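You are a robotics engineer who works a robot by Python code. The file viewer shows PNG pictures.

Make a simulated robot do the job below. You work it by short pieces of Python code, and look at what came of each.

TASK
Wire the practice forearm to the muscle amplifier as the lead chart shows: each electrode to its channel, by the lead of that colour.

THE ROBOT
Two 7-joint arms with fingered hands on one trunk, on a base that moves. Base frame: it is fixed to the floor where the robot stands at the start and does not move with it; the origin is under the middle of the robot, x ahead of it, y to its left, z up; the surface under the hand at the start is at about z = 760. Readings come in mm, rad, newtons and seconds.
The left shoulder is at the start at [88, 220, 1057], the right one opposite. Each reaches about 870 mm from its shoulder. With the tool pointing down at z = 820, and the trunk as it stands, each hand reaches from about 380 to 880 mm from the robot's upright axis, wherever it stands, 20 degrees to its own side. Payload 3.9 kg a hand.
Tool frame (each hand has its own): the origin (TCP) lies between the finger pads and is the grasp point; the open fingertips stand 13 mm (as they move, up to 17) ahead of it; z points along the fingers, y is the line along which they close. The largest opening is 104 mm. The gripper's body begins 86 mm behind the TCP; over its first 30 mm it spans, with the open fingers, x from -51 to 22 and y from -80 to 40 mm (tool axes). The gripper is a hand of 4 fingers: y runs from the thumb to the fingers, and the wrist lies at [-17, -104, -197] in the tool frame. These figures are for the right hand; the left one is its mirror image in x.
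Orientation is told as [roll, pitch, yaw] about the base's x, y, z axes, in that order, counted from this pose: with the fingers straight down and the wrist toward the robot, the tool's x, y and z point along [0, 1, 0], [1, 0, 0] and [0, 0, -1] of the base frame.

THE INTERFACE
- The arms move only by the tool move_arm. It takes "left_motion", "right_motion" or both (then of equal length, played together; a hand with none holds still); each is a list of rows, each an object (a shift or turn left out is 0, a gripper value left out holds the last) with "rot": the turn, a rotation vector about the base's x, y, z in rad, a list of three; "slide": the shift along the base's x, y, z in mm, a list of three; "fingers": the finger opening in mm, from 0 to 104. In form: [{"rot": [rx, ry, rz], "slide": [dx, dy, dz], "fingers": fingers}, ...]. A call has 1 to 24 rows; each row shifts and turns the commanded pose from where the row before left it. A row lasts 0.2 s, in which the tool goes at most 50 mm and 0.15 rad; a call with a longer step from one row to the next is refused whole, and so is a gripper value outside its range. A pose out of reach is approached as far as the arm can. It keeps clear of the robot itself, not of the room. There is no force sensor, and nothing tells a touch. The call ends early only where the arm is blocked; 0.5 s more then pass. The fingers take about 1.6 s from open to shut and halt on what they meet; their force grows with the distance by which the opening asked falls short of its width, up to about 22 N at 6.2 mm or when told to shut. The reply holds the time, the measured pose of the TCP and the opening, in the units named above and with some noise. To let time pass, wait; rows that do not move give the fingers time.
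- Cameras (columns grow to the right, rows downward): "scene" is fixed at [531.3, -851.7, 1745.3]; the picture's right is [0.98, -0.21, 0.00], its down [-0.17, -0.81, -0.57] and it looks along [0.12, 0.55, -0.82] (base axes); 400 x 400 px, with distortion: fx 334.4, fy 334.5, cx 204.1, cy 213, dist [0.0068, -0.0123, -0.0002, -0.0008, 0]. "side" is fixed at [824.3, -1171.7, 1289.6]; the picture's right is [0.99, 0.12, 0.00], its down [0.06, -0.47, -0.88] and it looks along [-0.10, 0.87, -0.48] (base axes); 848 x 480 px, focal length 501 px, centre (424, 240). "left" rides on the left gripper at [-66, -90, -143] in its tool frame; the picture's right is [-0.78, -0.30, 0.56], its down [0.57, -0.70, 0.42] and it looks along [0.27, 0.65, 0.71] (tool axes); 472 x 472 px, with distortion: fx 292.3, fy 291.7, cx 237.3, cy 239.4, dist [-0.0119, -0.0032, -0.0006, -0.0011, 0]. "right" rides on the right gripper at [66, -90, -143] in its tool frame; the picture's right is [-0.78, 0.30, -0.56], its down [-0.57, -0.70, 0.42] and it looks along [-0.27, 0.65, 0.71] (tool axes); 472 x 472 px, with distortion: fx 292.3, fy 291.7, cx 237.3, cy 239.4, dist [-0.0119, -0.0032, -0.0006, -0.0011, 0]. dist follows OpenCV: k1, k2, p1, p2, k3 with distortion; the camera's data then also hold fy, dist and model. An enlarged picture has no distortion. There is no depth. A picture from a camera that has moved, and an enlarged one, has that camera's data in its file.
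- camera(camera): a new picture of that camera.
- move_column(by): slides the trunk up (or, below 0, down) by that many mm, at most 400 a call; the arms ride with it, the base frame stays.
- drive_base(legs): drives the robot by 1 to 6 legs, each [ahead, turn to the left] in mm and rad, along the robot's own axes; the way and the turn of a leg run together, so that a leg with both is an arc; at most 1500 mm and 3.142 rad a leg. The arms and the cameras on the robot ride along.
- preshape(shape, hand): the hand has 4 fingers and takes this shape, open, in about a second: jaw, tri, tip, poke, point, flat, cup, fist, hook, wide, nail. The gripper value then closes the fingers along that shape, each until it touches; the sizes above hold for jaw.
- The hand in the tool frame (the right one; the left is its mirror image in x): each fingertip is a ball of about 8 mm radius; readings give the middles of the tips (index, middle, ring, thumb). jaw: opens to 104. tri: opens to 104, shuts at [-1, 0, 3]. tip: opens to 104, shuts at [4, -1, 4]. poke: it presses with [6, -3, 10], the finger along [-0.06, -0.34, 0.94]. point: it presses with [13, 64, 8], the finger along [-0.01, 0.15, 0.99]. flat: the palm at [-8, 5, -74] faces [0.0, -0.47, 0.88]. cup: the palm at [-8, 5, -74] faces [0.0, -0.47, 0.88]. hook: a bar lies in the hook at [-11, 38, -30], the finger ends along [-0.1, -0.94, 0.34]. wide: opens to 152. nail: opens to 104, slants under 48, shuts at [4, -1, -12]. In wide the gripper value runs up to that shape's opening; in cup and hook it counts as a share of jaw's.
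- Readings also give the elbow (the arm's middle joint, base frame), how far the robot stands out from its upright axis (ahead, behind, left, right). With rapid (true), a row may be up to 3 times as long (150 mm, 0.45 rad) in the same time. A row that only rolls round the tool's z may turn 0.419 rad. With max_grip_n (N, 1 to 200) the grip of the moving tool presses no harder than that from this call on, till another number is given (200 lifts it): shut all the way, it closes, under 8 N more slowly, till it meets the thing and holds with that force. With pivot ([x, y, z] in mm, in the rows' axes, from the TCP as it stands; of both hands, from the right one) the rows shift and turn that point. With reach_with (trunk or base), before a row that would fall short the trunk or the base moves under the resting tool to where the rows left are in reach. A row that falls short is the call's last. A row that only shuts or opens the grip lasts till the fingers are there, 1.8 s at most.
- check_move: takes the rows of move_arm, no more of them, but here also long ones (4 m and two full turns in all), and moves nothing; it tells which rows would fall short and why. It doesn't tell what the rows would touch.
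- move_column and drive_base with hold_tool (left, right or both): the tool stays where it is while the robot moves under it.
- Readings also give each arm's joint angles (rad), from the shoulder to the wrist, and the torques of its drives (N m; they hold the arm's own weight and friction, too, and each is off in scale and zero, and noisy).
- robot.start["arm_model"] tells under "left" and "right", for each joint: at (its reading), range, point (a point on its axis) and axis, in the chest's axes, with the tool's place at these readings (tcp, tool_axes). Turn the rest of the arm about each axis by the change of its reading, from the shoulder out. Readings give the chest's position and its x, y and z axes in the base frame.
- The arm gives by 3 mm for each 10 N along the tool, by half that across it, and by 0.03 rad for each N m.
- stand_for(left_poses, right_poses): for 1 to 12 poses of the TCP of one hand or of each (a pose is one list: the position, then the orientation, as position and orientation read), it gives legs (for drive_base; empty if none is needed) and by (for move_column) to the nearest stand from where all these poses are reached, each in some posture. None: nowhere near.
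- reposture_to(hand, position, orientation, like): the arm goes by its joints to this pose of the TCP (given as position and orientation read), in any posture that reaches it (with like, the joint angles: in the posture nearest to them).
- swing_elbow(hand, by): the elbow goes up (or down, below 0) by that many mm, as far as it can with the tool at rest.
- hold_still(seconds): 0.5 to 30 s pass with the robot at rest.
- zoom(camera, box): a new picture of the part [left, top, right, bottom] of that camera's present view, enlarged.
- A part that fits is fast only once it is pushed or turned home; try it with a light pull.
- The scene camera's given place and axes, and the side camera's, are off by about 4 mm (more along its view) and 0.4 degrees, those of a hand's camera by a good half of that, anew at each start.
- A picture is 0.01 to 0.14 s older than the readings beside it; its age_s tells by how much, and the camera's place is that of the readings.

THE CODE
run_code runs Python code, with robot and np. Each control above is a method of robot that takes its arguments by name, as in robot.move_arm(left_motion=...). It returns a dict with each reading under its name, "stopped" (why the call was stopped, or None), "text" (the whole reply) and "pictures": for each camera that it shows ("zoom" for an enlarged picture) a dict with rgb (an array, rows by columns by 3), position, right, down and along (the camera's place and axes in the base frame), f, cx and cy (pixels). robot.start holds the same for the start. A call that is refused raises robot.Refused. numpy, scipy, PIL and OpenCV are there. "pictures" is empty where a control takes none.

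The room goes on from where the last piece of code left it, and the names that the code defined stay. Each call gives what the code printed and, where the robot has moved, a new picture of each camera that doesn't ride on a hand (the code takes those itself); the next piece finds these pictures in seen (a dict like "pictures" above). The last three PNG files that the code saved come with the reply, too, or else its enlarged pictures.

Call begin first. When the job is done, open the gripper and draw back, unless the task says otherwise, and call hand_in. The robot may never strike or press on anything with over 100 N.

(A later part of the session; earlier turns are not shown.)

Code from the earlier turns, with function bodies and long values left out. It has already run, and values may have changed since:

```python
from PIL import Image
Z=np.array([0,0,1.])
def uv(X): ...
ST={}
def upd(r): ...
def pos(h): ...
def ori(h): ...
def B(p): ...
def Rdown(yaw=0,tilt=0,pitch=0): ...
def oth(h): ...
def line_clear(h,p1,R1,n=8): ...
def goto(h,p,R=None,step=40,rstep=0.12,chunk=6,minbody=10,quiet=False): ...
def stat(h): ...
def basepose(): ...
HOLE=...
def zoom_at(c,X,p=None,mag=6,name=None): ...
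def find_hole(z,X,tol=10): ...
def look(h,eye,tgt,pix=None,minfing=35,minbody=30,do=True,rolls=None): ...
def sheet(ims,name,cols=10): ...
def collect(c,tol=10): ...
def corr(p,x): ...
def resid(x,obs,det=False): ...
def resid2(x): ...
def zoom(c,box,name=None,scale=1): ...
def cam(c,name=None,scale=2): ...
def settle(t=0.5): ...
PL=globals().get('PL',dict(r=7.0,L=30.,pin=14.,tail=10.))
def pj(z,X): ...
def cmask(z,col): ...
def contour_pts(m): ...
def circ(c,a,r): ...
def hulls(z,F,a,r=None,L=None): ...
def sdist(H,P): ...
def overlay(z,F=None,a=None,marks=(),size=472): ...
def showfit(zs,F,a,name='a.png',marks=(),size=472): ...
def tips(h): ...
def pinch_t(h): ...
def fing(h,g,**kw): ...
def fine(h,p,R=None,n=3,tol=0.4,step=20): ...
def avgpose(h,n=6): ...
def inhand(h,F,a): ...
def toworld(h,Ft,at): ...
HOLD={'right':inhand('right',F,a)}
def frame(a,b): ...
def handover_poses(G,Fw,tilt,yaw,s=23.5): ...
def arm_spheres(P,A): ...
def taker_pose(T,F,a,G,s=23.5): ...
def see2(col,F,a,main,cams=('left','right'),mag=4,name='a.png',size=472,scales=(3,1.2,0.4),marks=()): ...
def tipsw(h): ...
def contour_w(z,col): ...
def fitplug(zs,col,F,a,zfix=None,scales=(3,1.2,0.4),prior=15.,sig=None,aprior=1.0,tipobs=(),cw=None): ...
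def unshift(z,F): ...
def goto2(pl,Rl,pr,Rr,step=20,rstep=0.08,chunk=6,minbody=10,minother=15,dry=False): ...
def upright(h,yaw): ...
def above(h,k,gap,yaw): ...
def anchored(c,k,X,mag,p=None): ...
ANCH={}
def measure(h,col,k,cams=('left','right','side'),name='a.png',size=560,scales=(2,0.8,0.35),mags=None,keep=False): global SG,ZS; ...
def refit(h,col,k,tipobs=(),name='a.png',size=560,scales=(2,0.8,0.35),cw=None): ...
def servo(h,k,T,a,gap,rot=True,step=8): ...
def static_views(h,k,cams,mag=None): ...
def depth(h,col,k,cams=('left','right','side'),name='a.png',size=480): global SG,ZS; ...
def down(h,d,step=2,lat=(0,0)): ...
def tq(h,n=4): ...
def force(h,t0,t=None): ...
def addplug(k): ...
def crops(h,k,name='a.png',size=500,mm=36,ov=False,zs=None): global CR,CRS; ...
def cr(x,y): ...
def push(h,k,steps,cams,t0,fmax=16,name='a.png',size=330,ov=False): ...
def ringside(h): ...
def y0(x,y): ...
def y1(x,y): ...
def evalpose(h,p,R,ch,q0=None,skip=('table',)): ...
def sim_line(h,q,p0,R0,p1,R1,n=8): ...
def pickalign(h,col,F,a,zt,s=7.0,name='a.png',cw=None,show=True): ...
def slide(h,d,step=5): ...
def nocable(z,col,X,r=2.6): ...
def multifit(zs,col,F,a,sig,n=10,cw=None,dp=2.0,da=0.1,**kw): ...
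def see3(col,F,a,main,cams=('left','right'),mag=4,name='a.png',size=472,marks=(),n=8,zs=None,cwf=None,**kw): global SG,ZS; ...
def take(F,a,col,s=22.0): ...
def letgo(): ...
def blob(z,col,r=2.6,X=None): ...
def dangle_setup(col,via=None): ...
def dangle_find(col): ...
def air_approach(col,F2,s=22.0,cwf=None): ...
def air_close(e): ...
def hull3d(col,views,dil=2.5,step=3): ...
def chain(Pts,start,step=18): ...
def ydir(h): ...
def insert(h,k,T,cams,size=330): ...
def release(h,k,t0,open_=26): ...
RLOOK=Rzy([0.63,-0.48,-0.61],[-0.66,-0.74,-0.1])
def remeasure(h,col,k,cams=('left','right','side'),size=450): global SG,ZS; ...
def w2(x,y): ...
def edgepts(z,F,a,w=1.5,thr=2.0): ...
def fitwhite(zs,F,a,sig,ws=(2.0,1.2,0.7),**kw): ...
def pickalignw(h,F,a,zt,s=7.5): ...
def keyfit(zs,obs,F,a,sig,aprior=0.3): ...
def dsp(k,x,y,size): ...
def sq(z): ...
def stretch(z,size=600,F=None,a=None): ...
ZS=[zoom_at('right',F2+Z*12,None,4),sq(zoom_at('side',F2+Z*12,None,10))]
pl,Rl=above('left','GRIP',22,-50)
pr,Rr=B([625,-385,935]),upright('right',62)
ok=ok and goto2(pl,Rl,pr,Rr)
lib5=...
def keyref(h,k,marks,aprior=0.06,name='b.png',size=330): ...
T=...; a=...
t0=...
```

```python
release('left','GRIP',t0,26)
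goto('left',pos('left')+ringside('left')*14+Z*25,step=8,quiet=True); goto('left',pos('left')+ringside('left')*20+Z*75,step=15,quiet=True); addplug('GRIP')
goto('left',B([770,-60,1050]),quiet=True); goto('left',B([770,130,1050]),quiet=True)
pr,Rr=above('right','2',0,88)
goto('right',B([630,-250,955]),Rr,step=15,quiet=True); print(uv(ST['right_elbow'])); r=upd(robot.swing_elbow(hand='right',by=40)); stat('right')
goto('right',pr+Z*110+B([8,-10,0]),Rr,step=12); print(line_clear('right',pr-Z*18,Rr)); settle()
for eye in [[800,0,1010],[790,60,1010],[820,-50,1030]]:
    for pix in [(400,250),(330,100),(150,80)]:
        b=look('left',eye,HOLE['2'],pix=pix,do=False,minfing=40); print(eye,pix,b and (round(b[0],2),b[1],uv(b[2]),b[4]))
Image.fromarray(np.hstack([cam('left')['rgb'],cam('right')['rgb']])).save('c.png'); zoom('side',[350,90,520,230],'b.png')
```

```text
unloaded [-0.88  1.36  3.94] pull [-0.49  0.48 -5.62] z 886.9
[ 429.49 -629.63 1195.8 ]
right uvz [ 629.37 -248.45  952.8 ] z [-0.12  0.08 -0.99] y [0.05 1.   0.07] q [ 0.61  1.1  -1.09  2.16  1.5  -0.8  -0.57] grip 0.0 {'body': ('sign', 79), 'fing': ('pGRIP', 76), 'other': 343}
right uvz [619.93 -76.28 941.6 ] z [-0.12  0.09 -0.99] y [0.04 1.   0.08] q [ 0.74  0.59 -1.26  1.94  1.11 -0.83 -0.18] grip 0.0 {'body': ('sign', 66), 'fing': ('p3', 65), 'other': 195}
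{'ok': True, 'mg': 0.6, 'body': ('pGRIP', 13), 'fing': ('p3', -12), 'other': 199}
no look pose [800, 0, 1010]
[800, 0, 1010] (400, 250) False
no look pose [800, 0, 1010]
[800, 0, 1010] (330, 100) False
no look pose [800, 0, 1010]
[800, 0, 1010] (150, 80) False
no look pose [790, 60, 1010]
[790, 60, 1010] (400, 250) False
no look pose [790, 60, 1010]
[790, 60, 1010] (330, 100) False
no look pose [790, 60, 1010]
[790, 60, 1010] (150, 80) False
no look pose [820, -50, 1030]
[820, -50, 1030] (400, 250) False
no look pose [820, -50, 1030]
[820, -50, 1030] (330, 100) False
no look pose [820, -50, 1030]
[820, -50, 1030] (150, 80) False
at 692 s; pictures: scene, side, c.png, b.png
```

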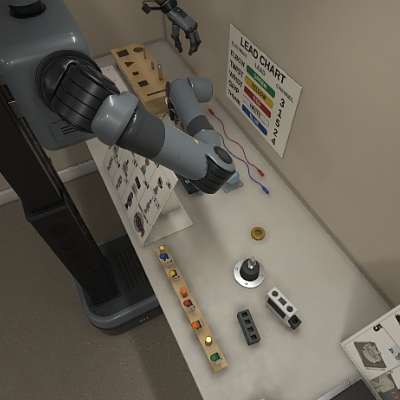

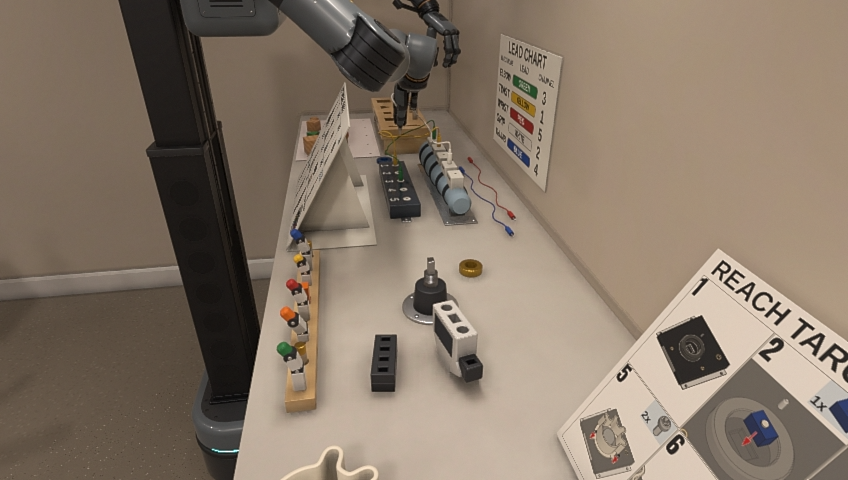

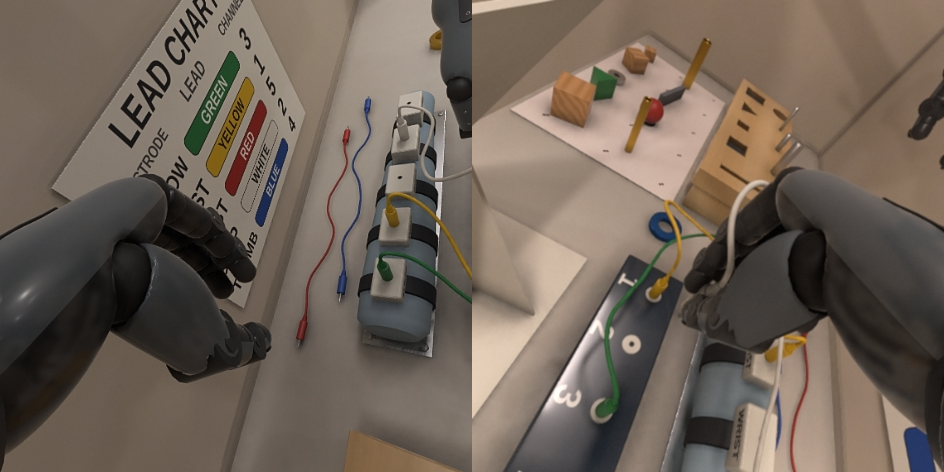

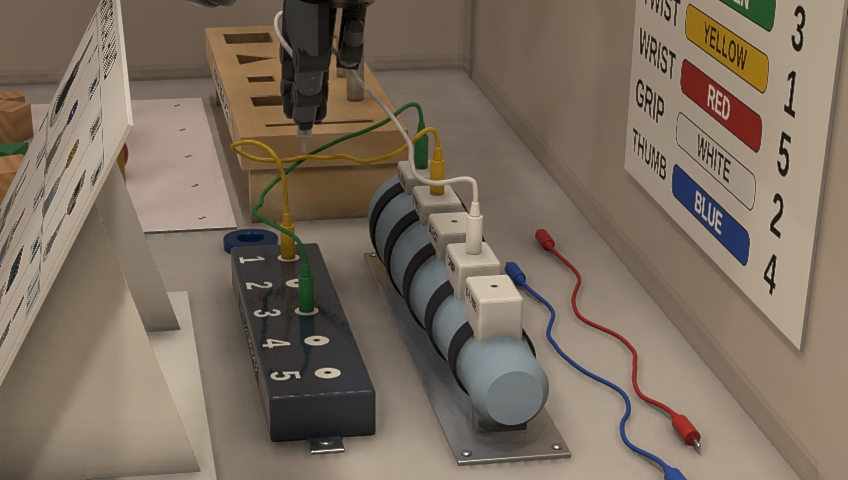

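```python
import inspect
upd(robot.hold_still(seconds=0.5)) if False else None
print(stat('right')); print(stat('left'))
print(HOLD)
print(uv(pr))
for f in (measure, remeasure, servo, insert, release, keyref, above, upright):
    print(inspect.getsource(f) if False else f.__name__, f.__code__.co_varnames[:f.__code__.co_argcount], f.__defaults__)
cam('side','s.png'); cam('scene','c.png'); cam('right','r.png')
```

```text
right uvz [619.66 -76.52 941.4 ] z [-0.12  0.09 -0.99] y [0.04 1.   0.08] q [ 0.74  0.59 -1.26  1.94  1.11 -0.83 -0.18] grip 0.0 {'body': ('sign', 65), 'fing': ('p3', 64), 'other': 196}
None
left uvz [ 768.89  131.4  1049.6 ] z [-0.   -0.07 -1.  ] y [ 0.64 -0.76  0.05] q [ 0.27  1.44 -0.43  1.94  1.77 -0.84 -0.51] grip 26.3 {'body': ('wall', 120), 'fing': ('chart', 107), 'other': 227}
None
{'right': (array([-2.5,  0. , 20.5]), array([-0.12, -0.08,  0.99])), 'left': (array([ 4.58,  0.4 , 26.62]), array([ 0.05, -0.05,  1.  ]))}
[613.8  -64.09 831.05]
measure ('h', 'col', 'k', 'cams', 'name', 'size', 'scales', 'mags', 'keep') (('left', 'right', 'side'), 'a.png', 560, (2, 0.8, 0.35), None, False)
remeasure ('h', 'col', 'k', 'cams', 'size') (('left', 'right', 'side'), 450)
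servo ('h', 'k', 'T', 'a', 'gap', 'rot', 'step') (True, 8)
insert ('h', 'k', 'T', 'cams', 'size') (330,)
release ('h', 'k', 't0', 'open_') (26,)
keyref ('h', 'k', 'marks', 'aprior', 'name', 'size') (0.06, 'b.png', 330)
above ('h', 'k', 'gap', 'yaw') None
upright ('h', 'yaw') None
at 692 s; pictures: s.png, c.png, r.png
```

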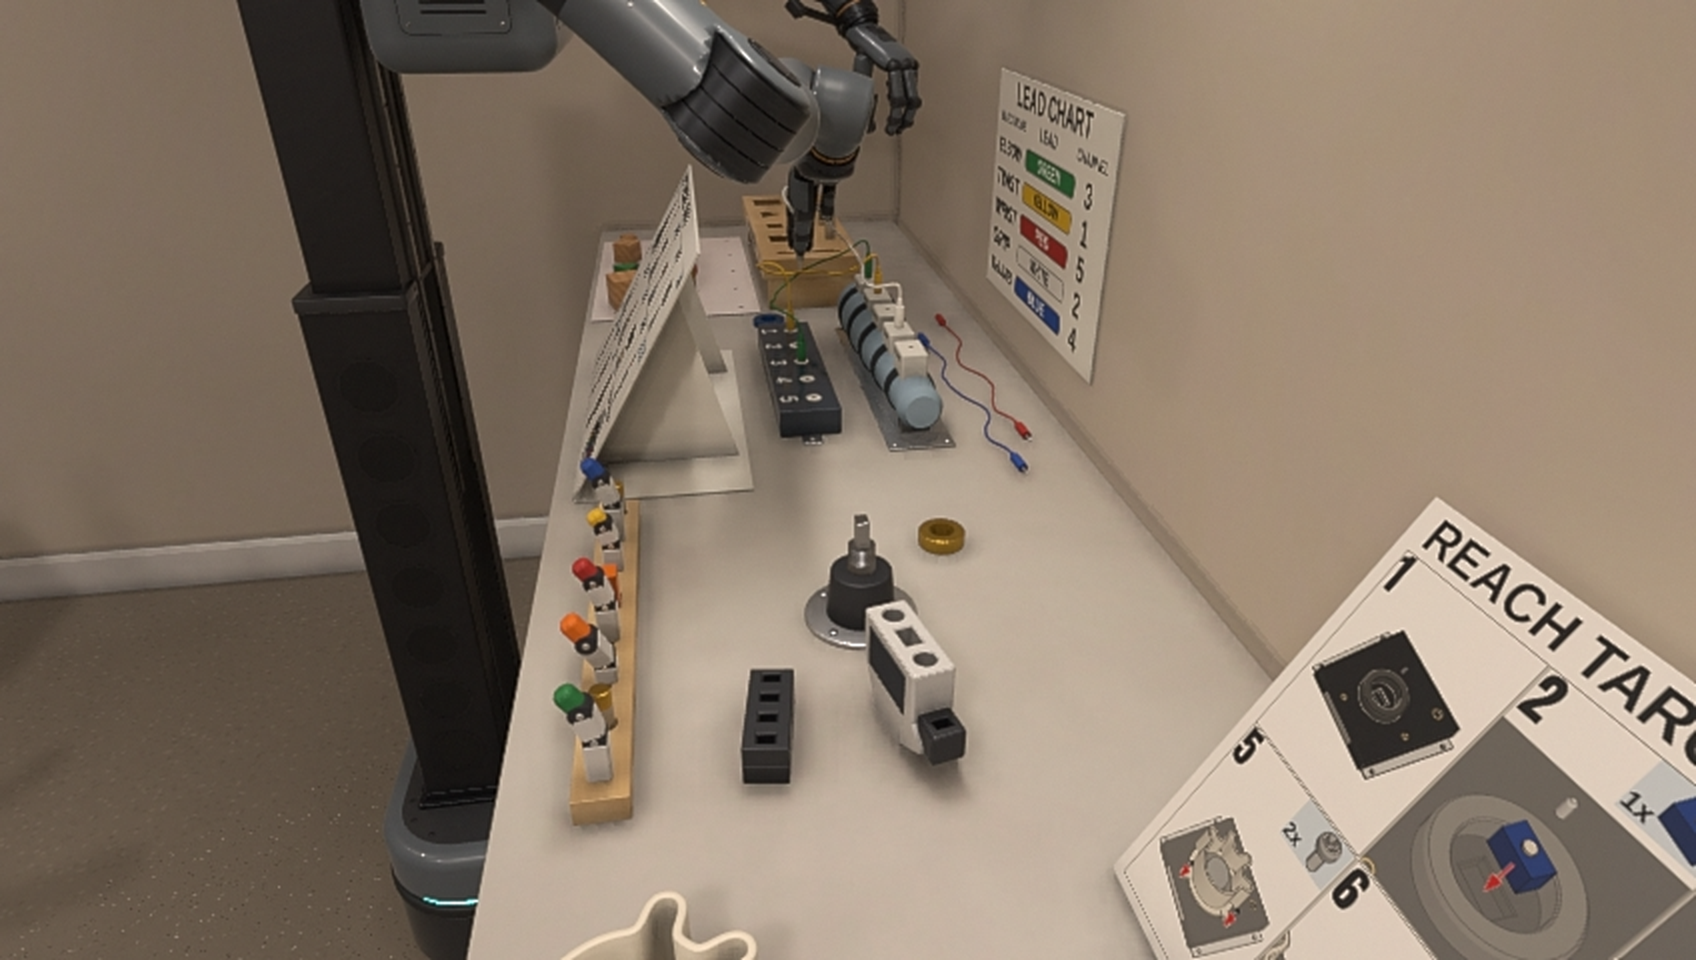

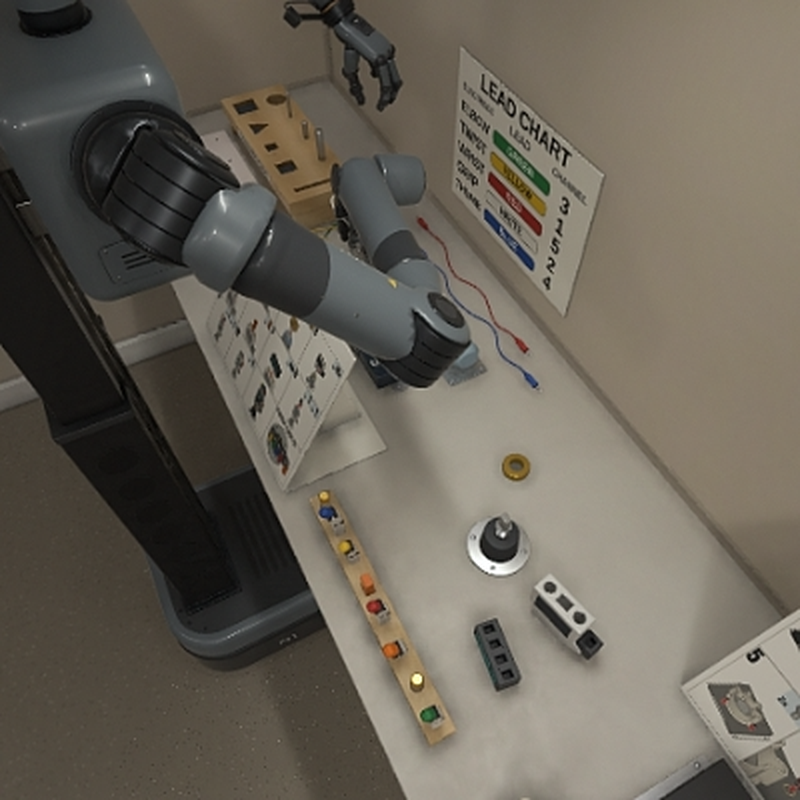

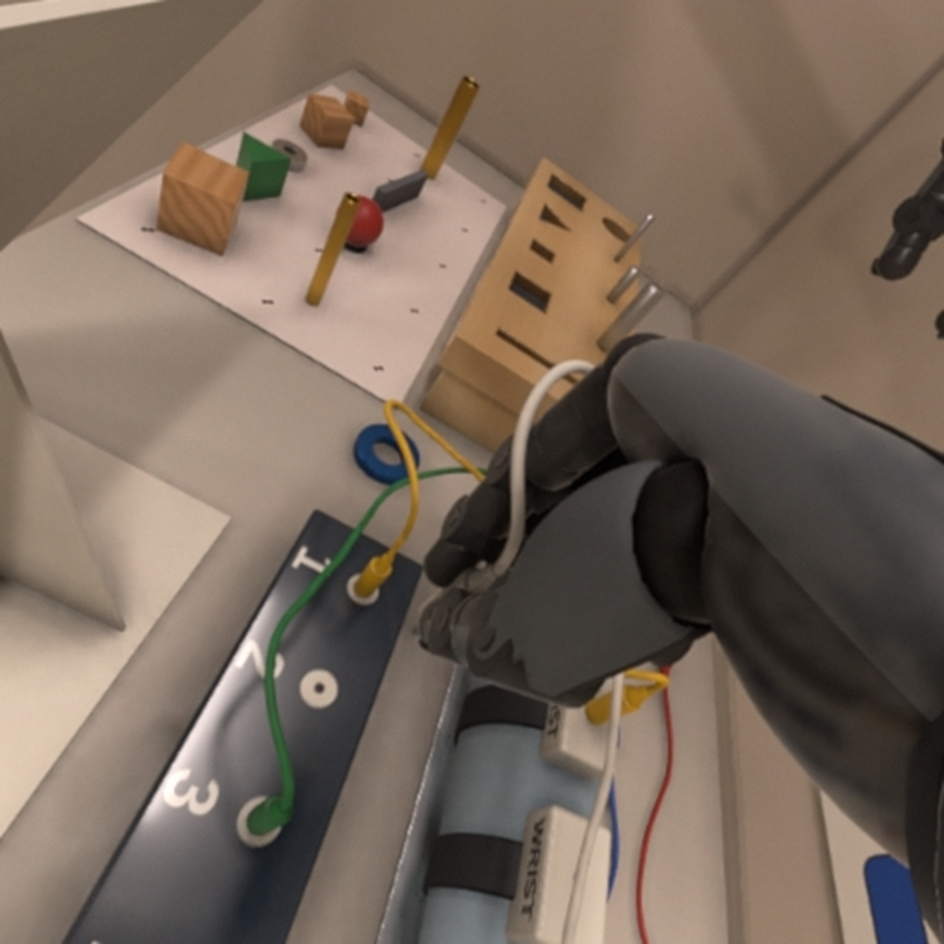

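```python
print(uv(pr), np.round(Rr,2))
p1=pr+Z*32
ok=goto('right',p1,Rr,step=10,rstep=0.08,minbody=0)
settle(0.5)
stat('right')
for t in [(685,75,995),(690,60,1000),(700,80,1000),(690,100,1000)]:
    try:
        print(t, evalpose('left',B(list(t)),RLOOK))
    except Exception as e: print('err',e)
cam('right','r.png')
z=zoom_at('side',HOLE['2']+Z*20,None,6)
print(type(z))
```

```text
[613.8  -64.09 831.05] [[-0.96 -0.24 -0.13]
 [-0.25  0.97  0.05]
 [ 0.12  0.08 -0.99]]
right uvz [613.96 -64.24 862.4 ] z [-0.12  0.08 -0.99] y [0.04 1.   0.08] q [ 0.68  0.48 -1.34  1.73  1.07 -0.72 -0.29] grip 0.0 {'body': ('sign', 37), 'fing': ('p3', 10), 'other': 211}
right uvz [614.15 -64.29 862.7 ] z [-0.12  0.08 -0.99] y [0.04 1.   0.08] q [ 0.68  0.48 -1.34  1.73  1.07 -0.72 -0.29] grip 0.0 {'body': ('sign', 37), 'fing': ('p3', 11), 'other': 211}
err evalpose() missing 1 required positional argument: 'ch'
err evalpose() missing 1 required positional argument: 'ch'
err evalpose() missing 1 required positional argument: 'ch'
err evalpose() missing 1 required positional argument: 'ch'
<class 'dict'>
at 695 s; pictures: scene, side, r.png
```

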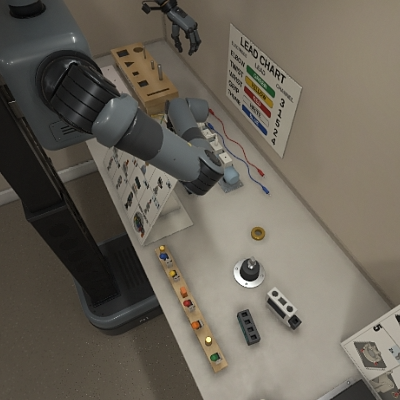

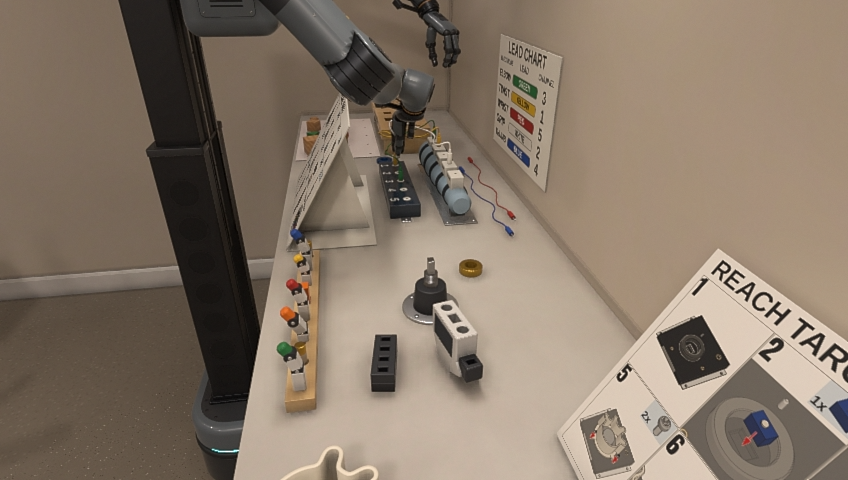

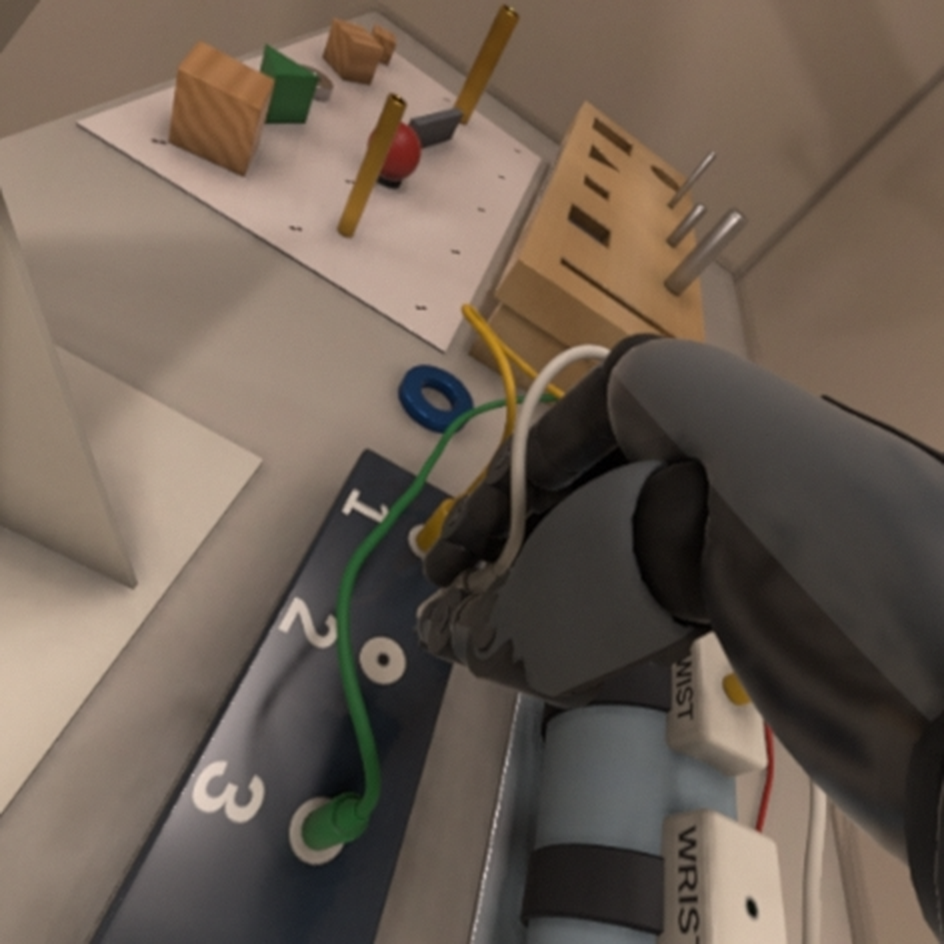

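```python
print(np.round(RLOOK,2))
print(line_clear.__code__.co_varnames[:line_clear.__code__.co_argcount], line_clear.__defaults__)
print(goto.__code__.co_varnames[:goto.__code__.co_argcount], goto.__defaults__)
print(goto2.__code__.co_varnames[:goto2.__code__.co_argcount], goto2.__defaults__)
fing('right',0,max_grip_n=20)
for t in [(690,100,1000),(690,85,995),(690,70,995)]:
    print(t); print(goto2(B(list(t)),RLOOK,pos('right'),ori('right'),dry=True))
```

```text
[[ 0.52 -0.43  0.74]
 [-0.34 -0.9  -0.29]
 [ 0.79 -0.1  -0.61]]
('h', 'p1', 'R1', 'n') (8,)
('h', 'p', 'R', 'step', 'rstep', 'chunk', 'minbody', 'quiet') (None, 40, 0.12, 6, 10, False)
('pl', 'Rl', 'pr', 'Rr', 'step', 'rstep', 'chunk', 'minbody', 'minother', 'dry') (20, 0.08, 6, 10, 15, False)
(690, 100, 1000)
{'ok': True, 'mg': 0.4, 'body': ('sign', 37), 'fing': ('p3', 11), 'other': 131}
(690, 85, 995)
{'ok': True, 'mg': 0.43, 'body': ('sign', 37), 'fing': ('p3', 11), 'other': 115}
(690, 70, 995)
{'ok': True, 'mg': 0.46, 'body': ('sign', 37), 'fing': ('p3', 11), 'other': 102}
at 696 s; pictures: scene, side
```

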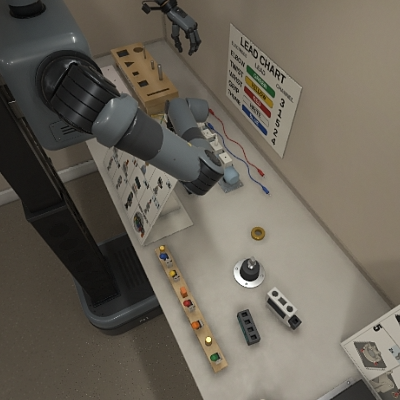

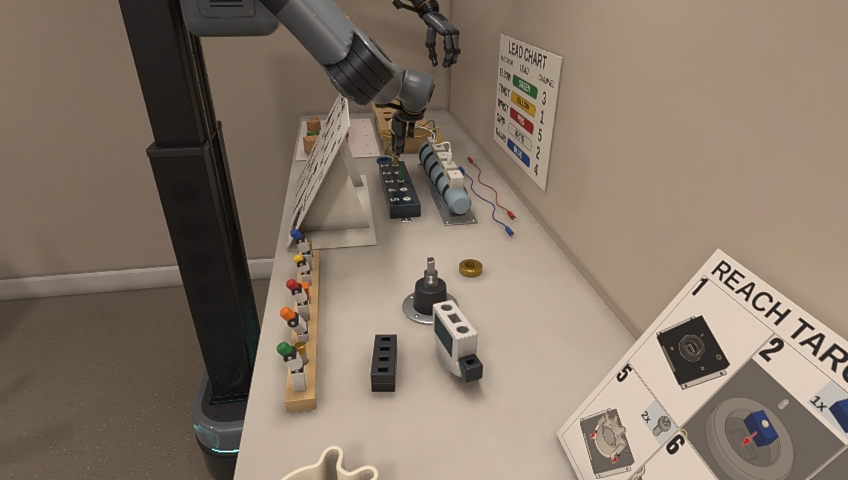

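```python
goto('left',B([690,70,995]),RLOOK,step=20,rstep=0.1)
slide('right',-Z*14)
settle(0.5)
stat('right')
cam('left','l.png')
ANCH.clear()
r=remeasure('right','white','2')
print(r if not isinstance(r,(list,tuple,dict)) else type(r))
```

```text
left uvz [688.43  70.22 996.1 ] z [ 0.63 -0.48 -0.61] y [-0.66 -0.74 -0.1 ] q [-0.17  1.17 -0.1   2.    2.05 -1.1  -2.55] grip 26.3 {'body': ('pegs', 112), 'fing': ('pELBOW', 67), 'other': 150}
right uvz [613.79 -66.59 848.7 ] z [-0.12  0.09 -0.99] y [0.04 1.   0.08] q [ 0.67  0.47 -1.35  1.69  1.08 -0.69 -0.32] grip 0.0 {'body': ('sign', 31), 'fing': ('p3', 6), 'other': 107}
[('left', [1.4, 0.3]), ('right', [0.4, -0.6]), ('side', False)]
None
at 702 s; pictures: scene, side, l.png, a.png
```

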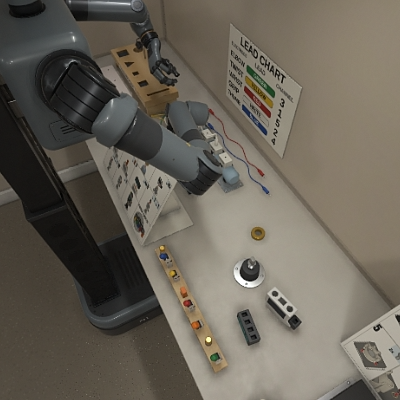

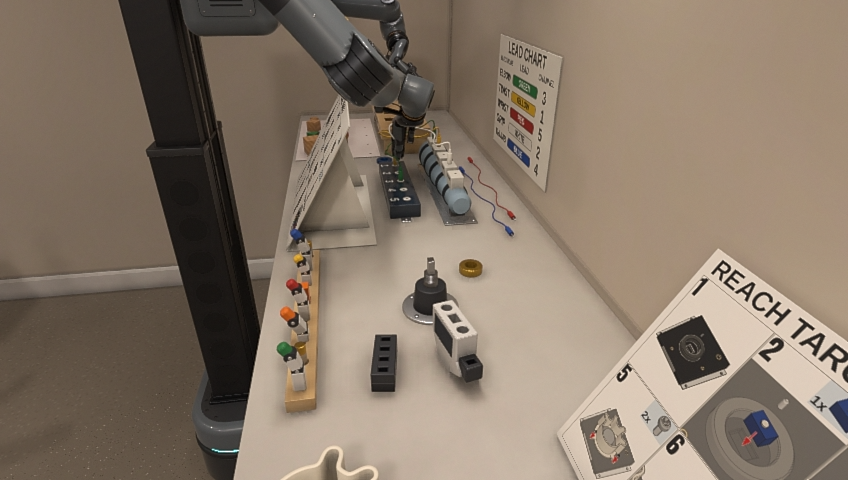

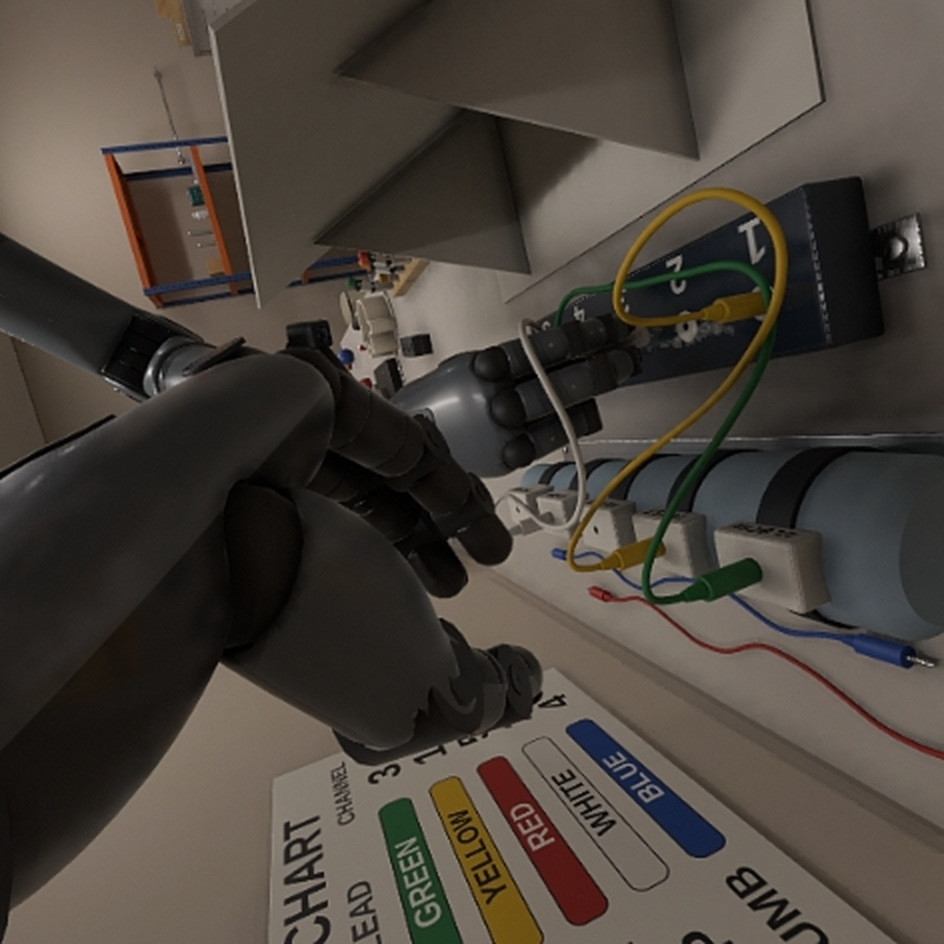

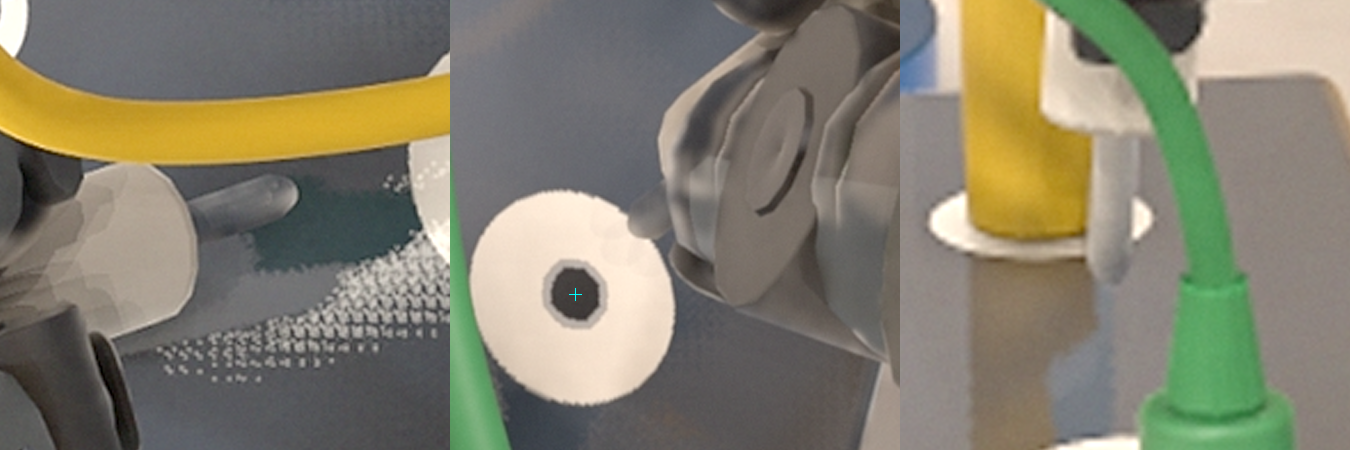

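```python
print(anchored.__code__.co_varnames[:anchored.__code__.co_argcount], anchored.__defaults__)
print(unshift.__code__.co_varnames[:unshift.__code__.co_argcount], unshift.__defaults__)
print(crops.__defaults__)
print([ (z.keys(), z['rgb'].shape) for z in ZS][:1], SG)
crops('right','2',name='a.png',size=600,mm=60)
```

```text
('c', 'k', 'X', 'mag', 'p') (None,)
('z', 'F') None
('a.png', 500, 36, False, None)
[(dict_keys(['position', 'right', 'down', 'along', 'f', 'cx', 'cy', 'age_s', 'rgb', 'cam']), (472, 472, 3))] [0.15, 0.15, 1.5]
at 702 s; pictures: a.png
```

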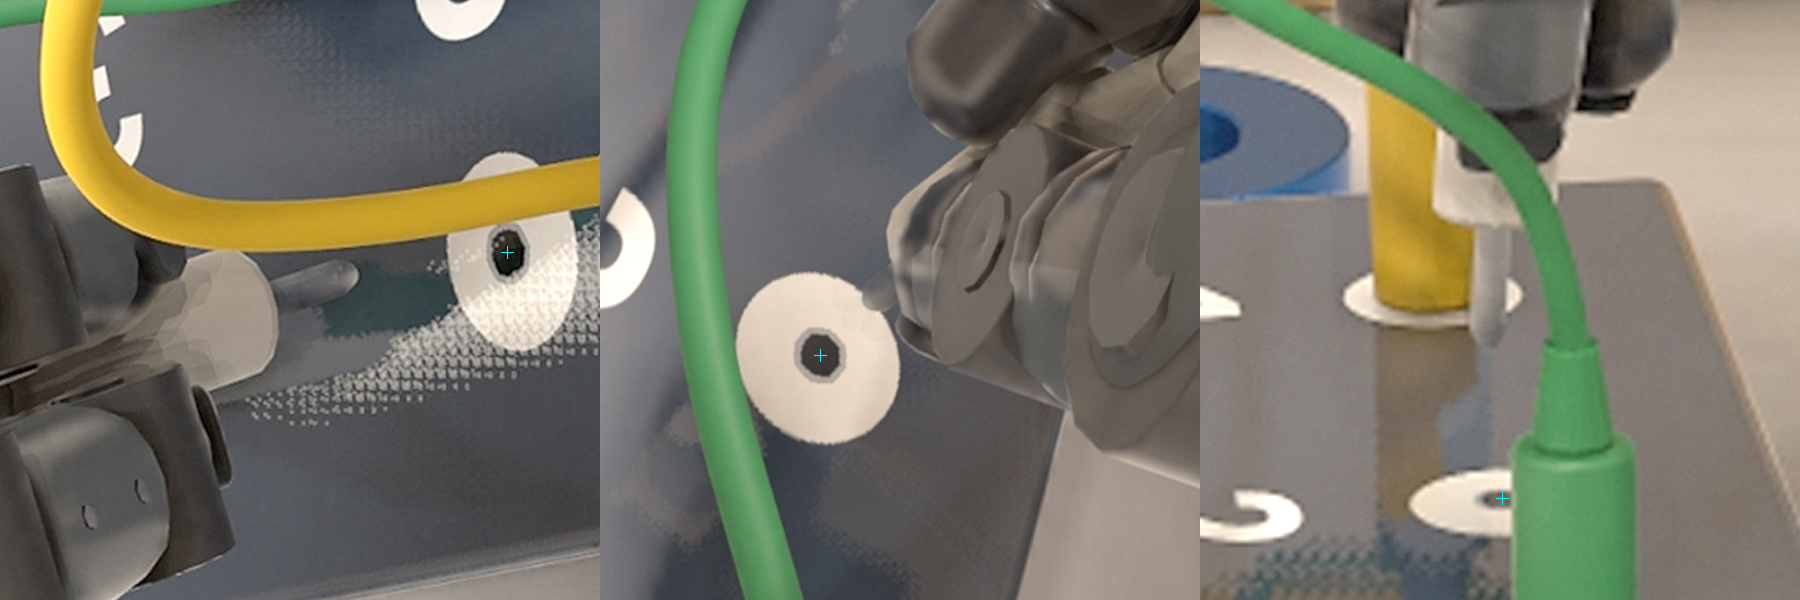

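```python
SG[2]=0.3
T,a=keyref('right','2',[('tip',340,275),('tip',877,296),('tip',1489,328),('front',1497,216)])
print(HOLD['right'])
```

```text
key resid [-0.   0.2  0.1 -0.1 -0.1  0.3 -0.2 -0.3]
tip-hole [-1.35 -0.91 16.23] axis [-0.07  0.04 -1.  ] inhand [-2.21  0.82 22.08] [-0.05 -0.04  1.  ]
(array([-2.21,  0.82, 22.08]), array([-0.05, -0.04,  1.  ]))
at 702 s; pictures: b.png
```

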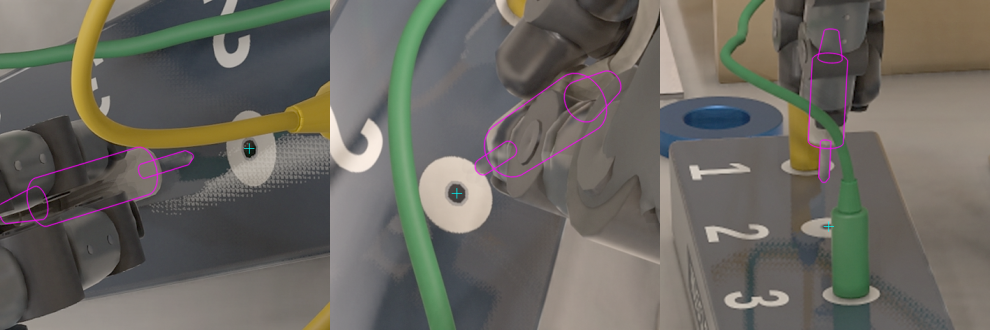

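```python
servo('right','2',T,a,6.5,True)
stat('right')
remeasure('right','white','2')
```

```text
cmd [-1.01  2.38 -9.63] read [-1.63  4.43 -8.8 ]
right uvz [612.17 -62.16 839.9 ] z [-0.05  0.04 -1.  ] y [0.04 1.   0.04] q [ 0.64  0.44 -1.38  1.68  0.9  -0.7  -0.23] grip 0.0 {'body': ('sign', 21), 'fing': ('p3', 7), 'other': 106}
[('left', [1.3, 0.3]), ('right', [-0.7, 1.3]), ('side', False)]
at 704 s; pictures: scene, side, a.png
```

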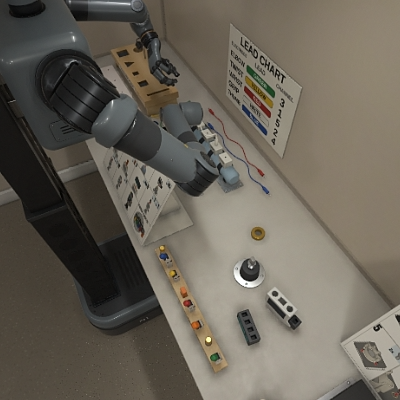

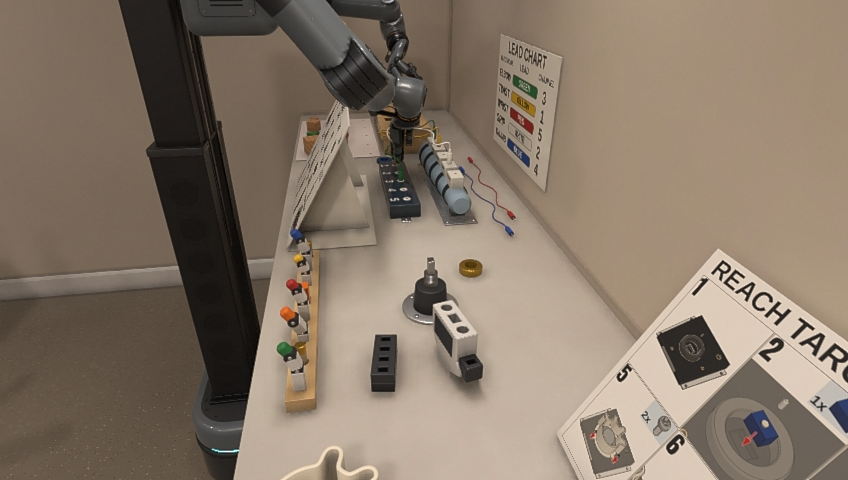

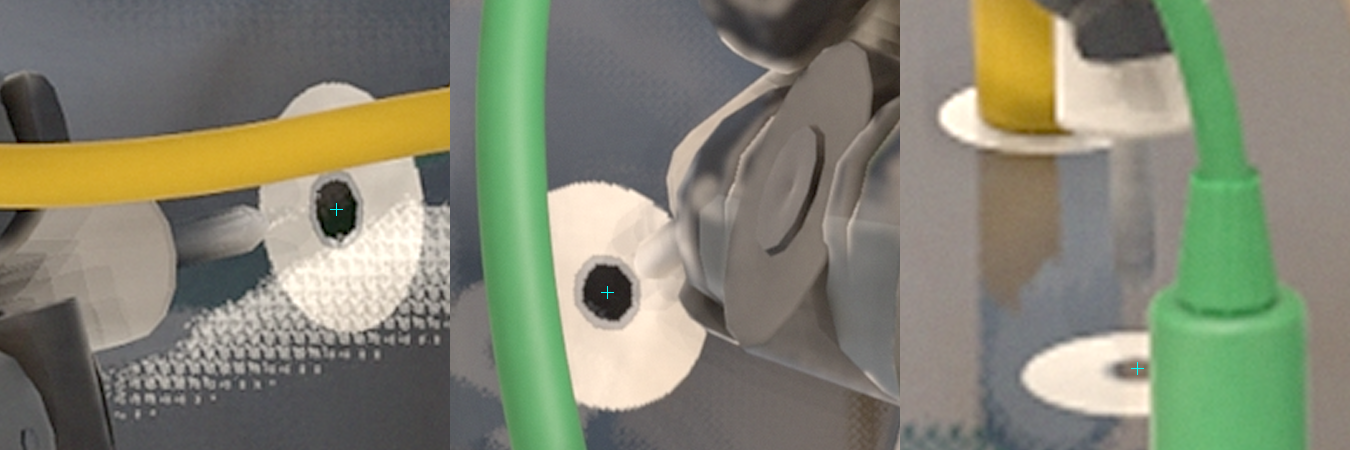

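```python
upd(robot.swing_elbow(hand='right',by=40))
settle(0.5)
stat('right')
remeasure('right','white','2')
```

```text
right uvz [612.3 -62.4 839.9] z [-0.05  0.04 -1.  ] y [0.04 1.   0.04] q [ 0.83  0.48 -1.58  1.69  0.93 -0.54 -0.04] grip 0.0 {'body': ('strut2', 44), 'fing': ('p3', 6), 'other': 107}
[('left', [1.2, 0.2]), ('right', [-0.7, 1.2]), ('side', False)]
at 705 s; pictures: scene, side, a.png
```

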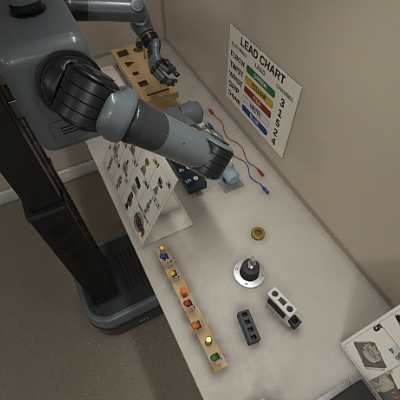

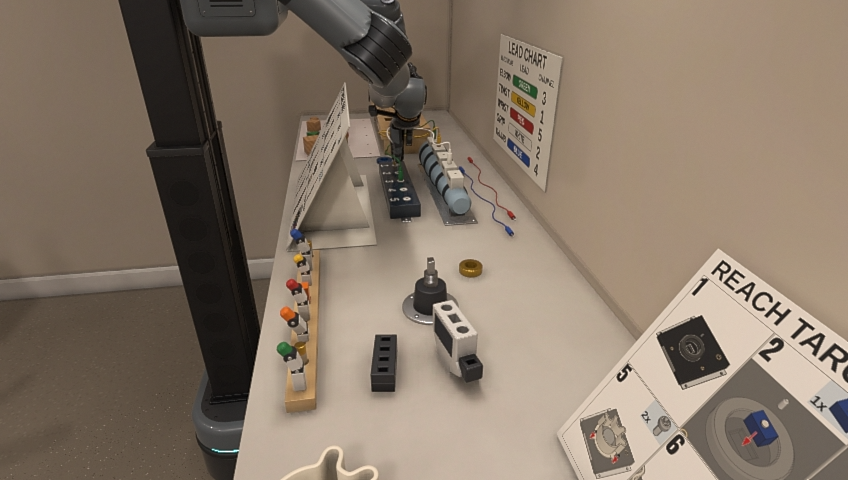

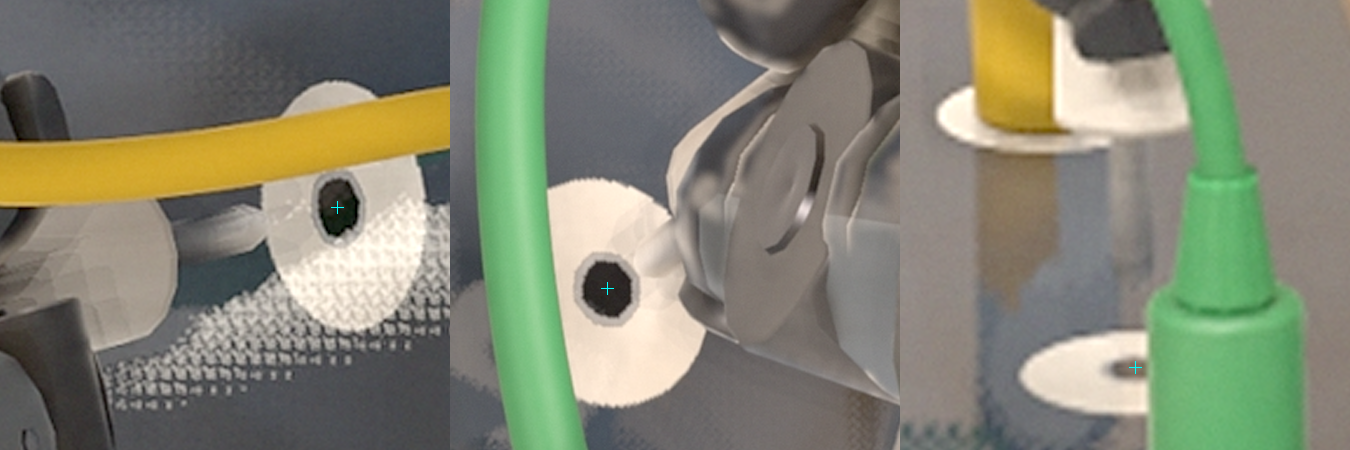

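```python
T,a=keyref('right','2',[('tip',252,226),('tip',655,259),('tip',1131,270),('front',1129,120)])
```

```text
key resid [-0.   0.1 -0.1 -0.1  0.  -0.1 -0.   0.1]
tip-hole [0.1  0.11 6.14] axis [-0.01 -0.02 -1.  ] inhand [-2.93 -0.55 23.19] [-0.04 -0.06  1.  ]
at 705 s; pictures: b.png
```

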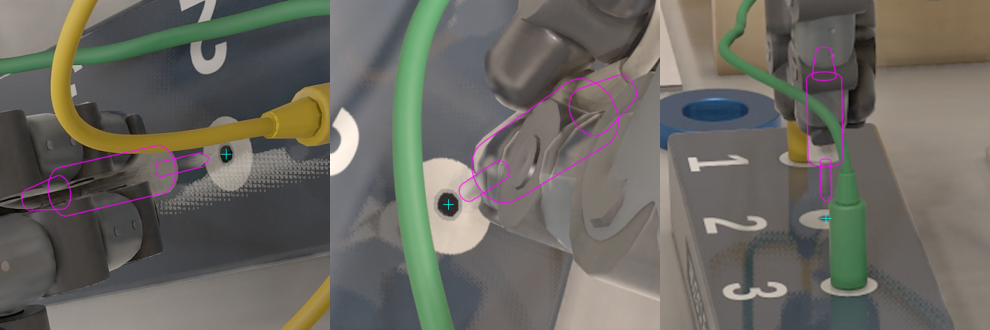

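```python
t0,dep=insert('right','2',T,('left','side'))
stat('right')
```

```text
cmd depth 3.0 z 829.8 F [0.85 1.55 1.25] grip 0.0
cmd depth 6.0 z 828.3 F [2.34 1.05 3.48] grip 0.0
cmd depth 13.0 z 825.6 F [ 3.1  -1.42 11.21] grip 0.0
cmd depth 17.0 z 822.7 F [ 1.77 -1.85 15.73] grip 0.0
right uvz [612.19 -62.79 822.7 ] z [-0.05  0.05 -1.  ] y [0.04 1.   0.05] q [ 0.82  0.46 -1.6   1.64  0.95 -0.5  -0.09] grip 0.0 {'body': ('p3', 31), 'fing': ('p3', -9), 'other': 115}
at 713 s; pictures: scene, side, a.png
```

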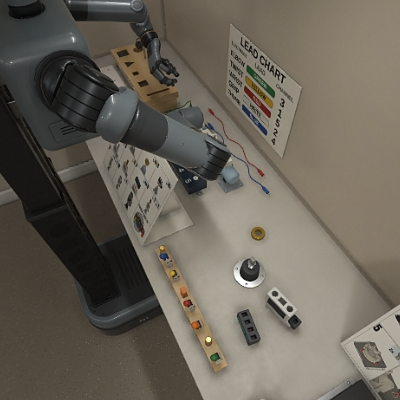

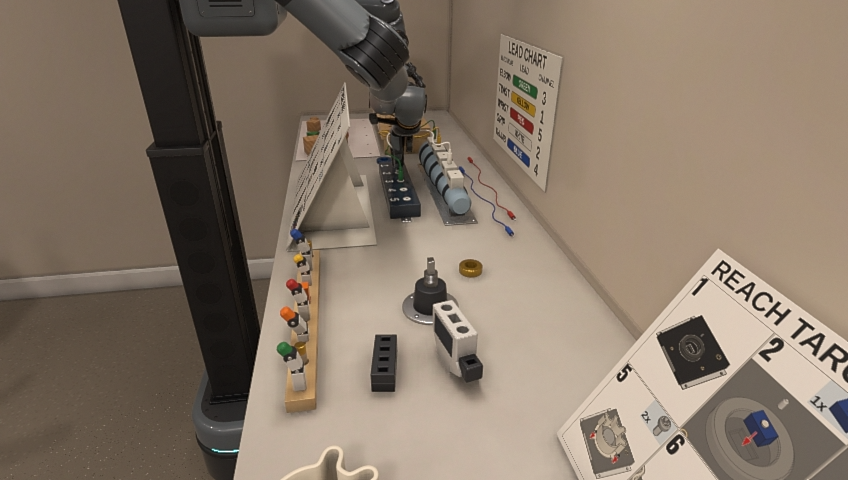

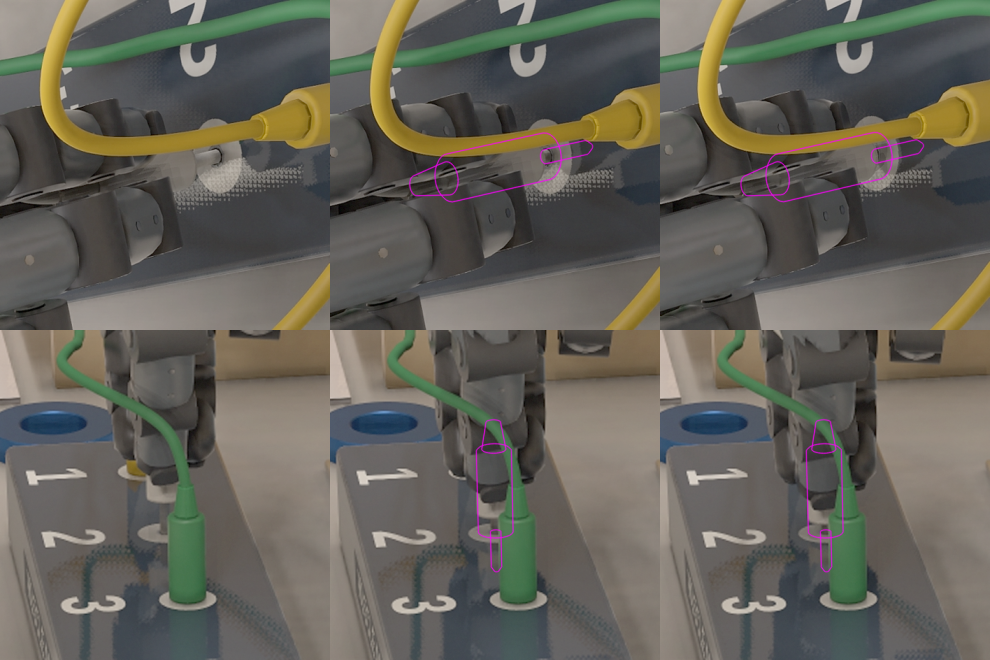

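```python
print(force('right',t0), dep)
remeasure('right','white','2')
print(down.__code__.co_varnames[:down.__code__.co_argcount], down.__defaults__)
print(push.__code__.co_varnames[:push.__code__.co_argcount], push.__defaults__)
print(ydir('right'), uv(ori('right')[:,1]))
print(tips('right'))
```

```text
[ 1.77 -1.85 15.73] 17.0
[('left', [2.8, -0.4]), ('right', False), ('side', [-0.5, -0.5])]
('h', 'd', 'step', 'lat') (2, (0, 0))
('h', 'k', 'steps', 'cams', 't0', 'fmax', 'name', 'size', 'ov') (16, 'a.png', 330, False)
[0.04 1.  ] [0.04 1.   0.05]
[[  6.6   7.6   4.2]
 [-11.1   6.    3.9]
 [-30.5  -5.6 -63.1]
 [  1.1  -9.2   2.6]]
at 713 s; pictures: a.png
```

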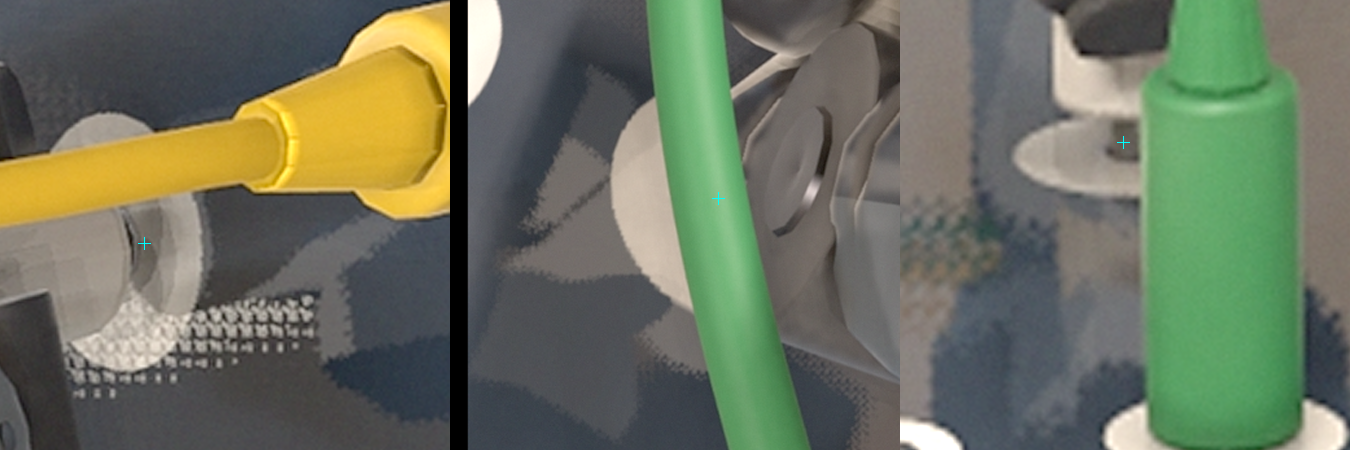

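```python
def rep(h,t0):
    settle(0.5)
    print(np.round(uv(pos(h)),1), np.round(force(h,t0),1), np.round(tips(h)[[0,1,3]],1).tolist())
slide('right',B([0.6,-1.2,0])); rep('right',t0)
slide('right',B([0,-0.8,0])); rep('right',t0)
remeasure('right','white','2')
```

```text
[612.8 -64.6 819. ] [1.9 0.5 8.6] [[6.9, 7.5, 3.8], [-11.1, 6.0, 3.9], [1.1, -9.2, 2.6]]
[614.2 -64.3 819.9] [2.  2.3 7.3] [[7.1, 8.0, 5.2], [-10.9, 6.4, 5.2], [1.1, -9.2, 2.6]]
[('left', None), ('right', False), ('side', None)]
at 716 s; pictures: scene, side, a.png
```

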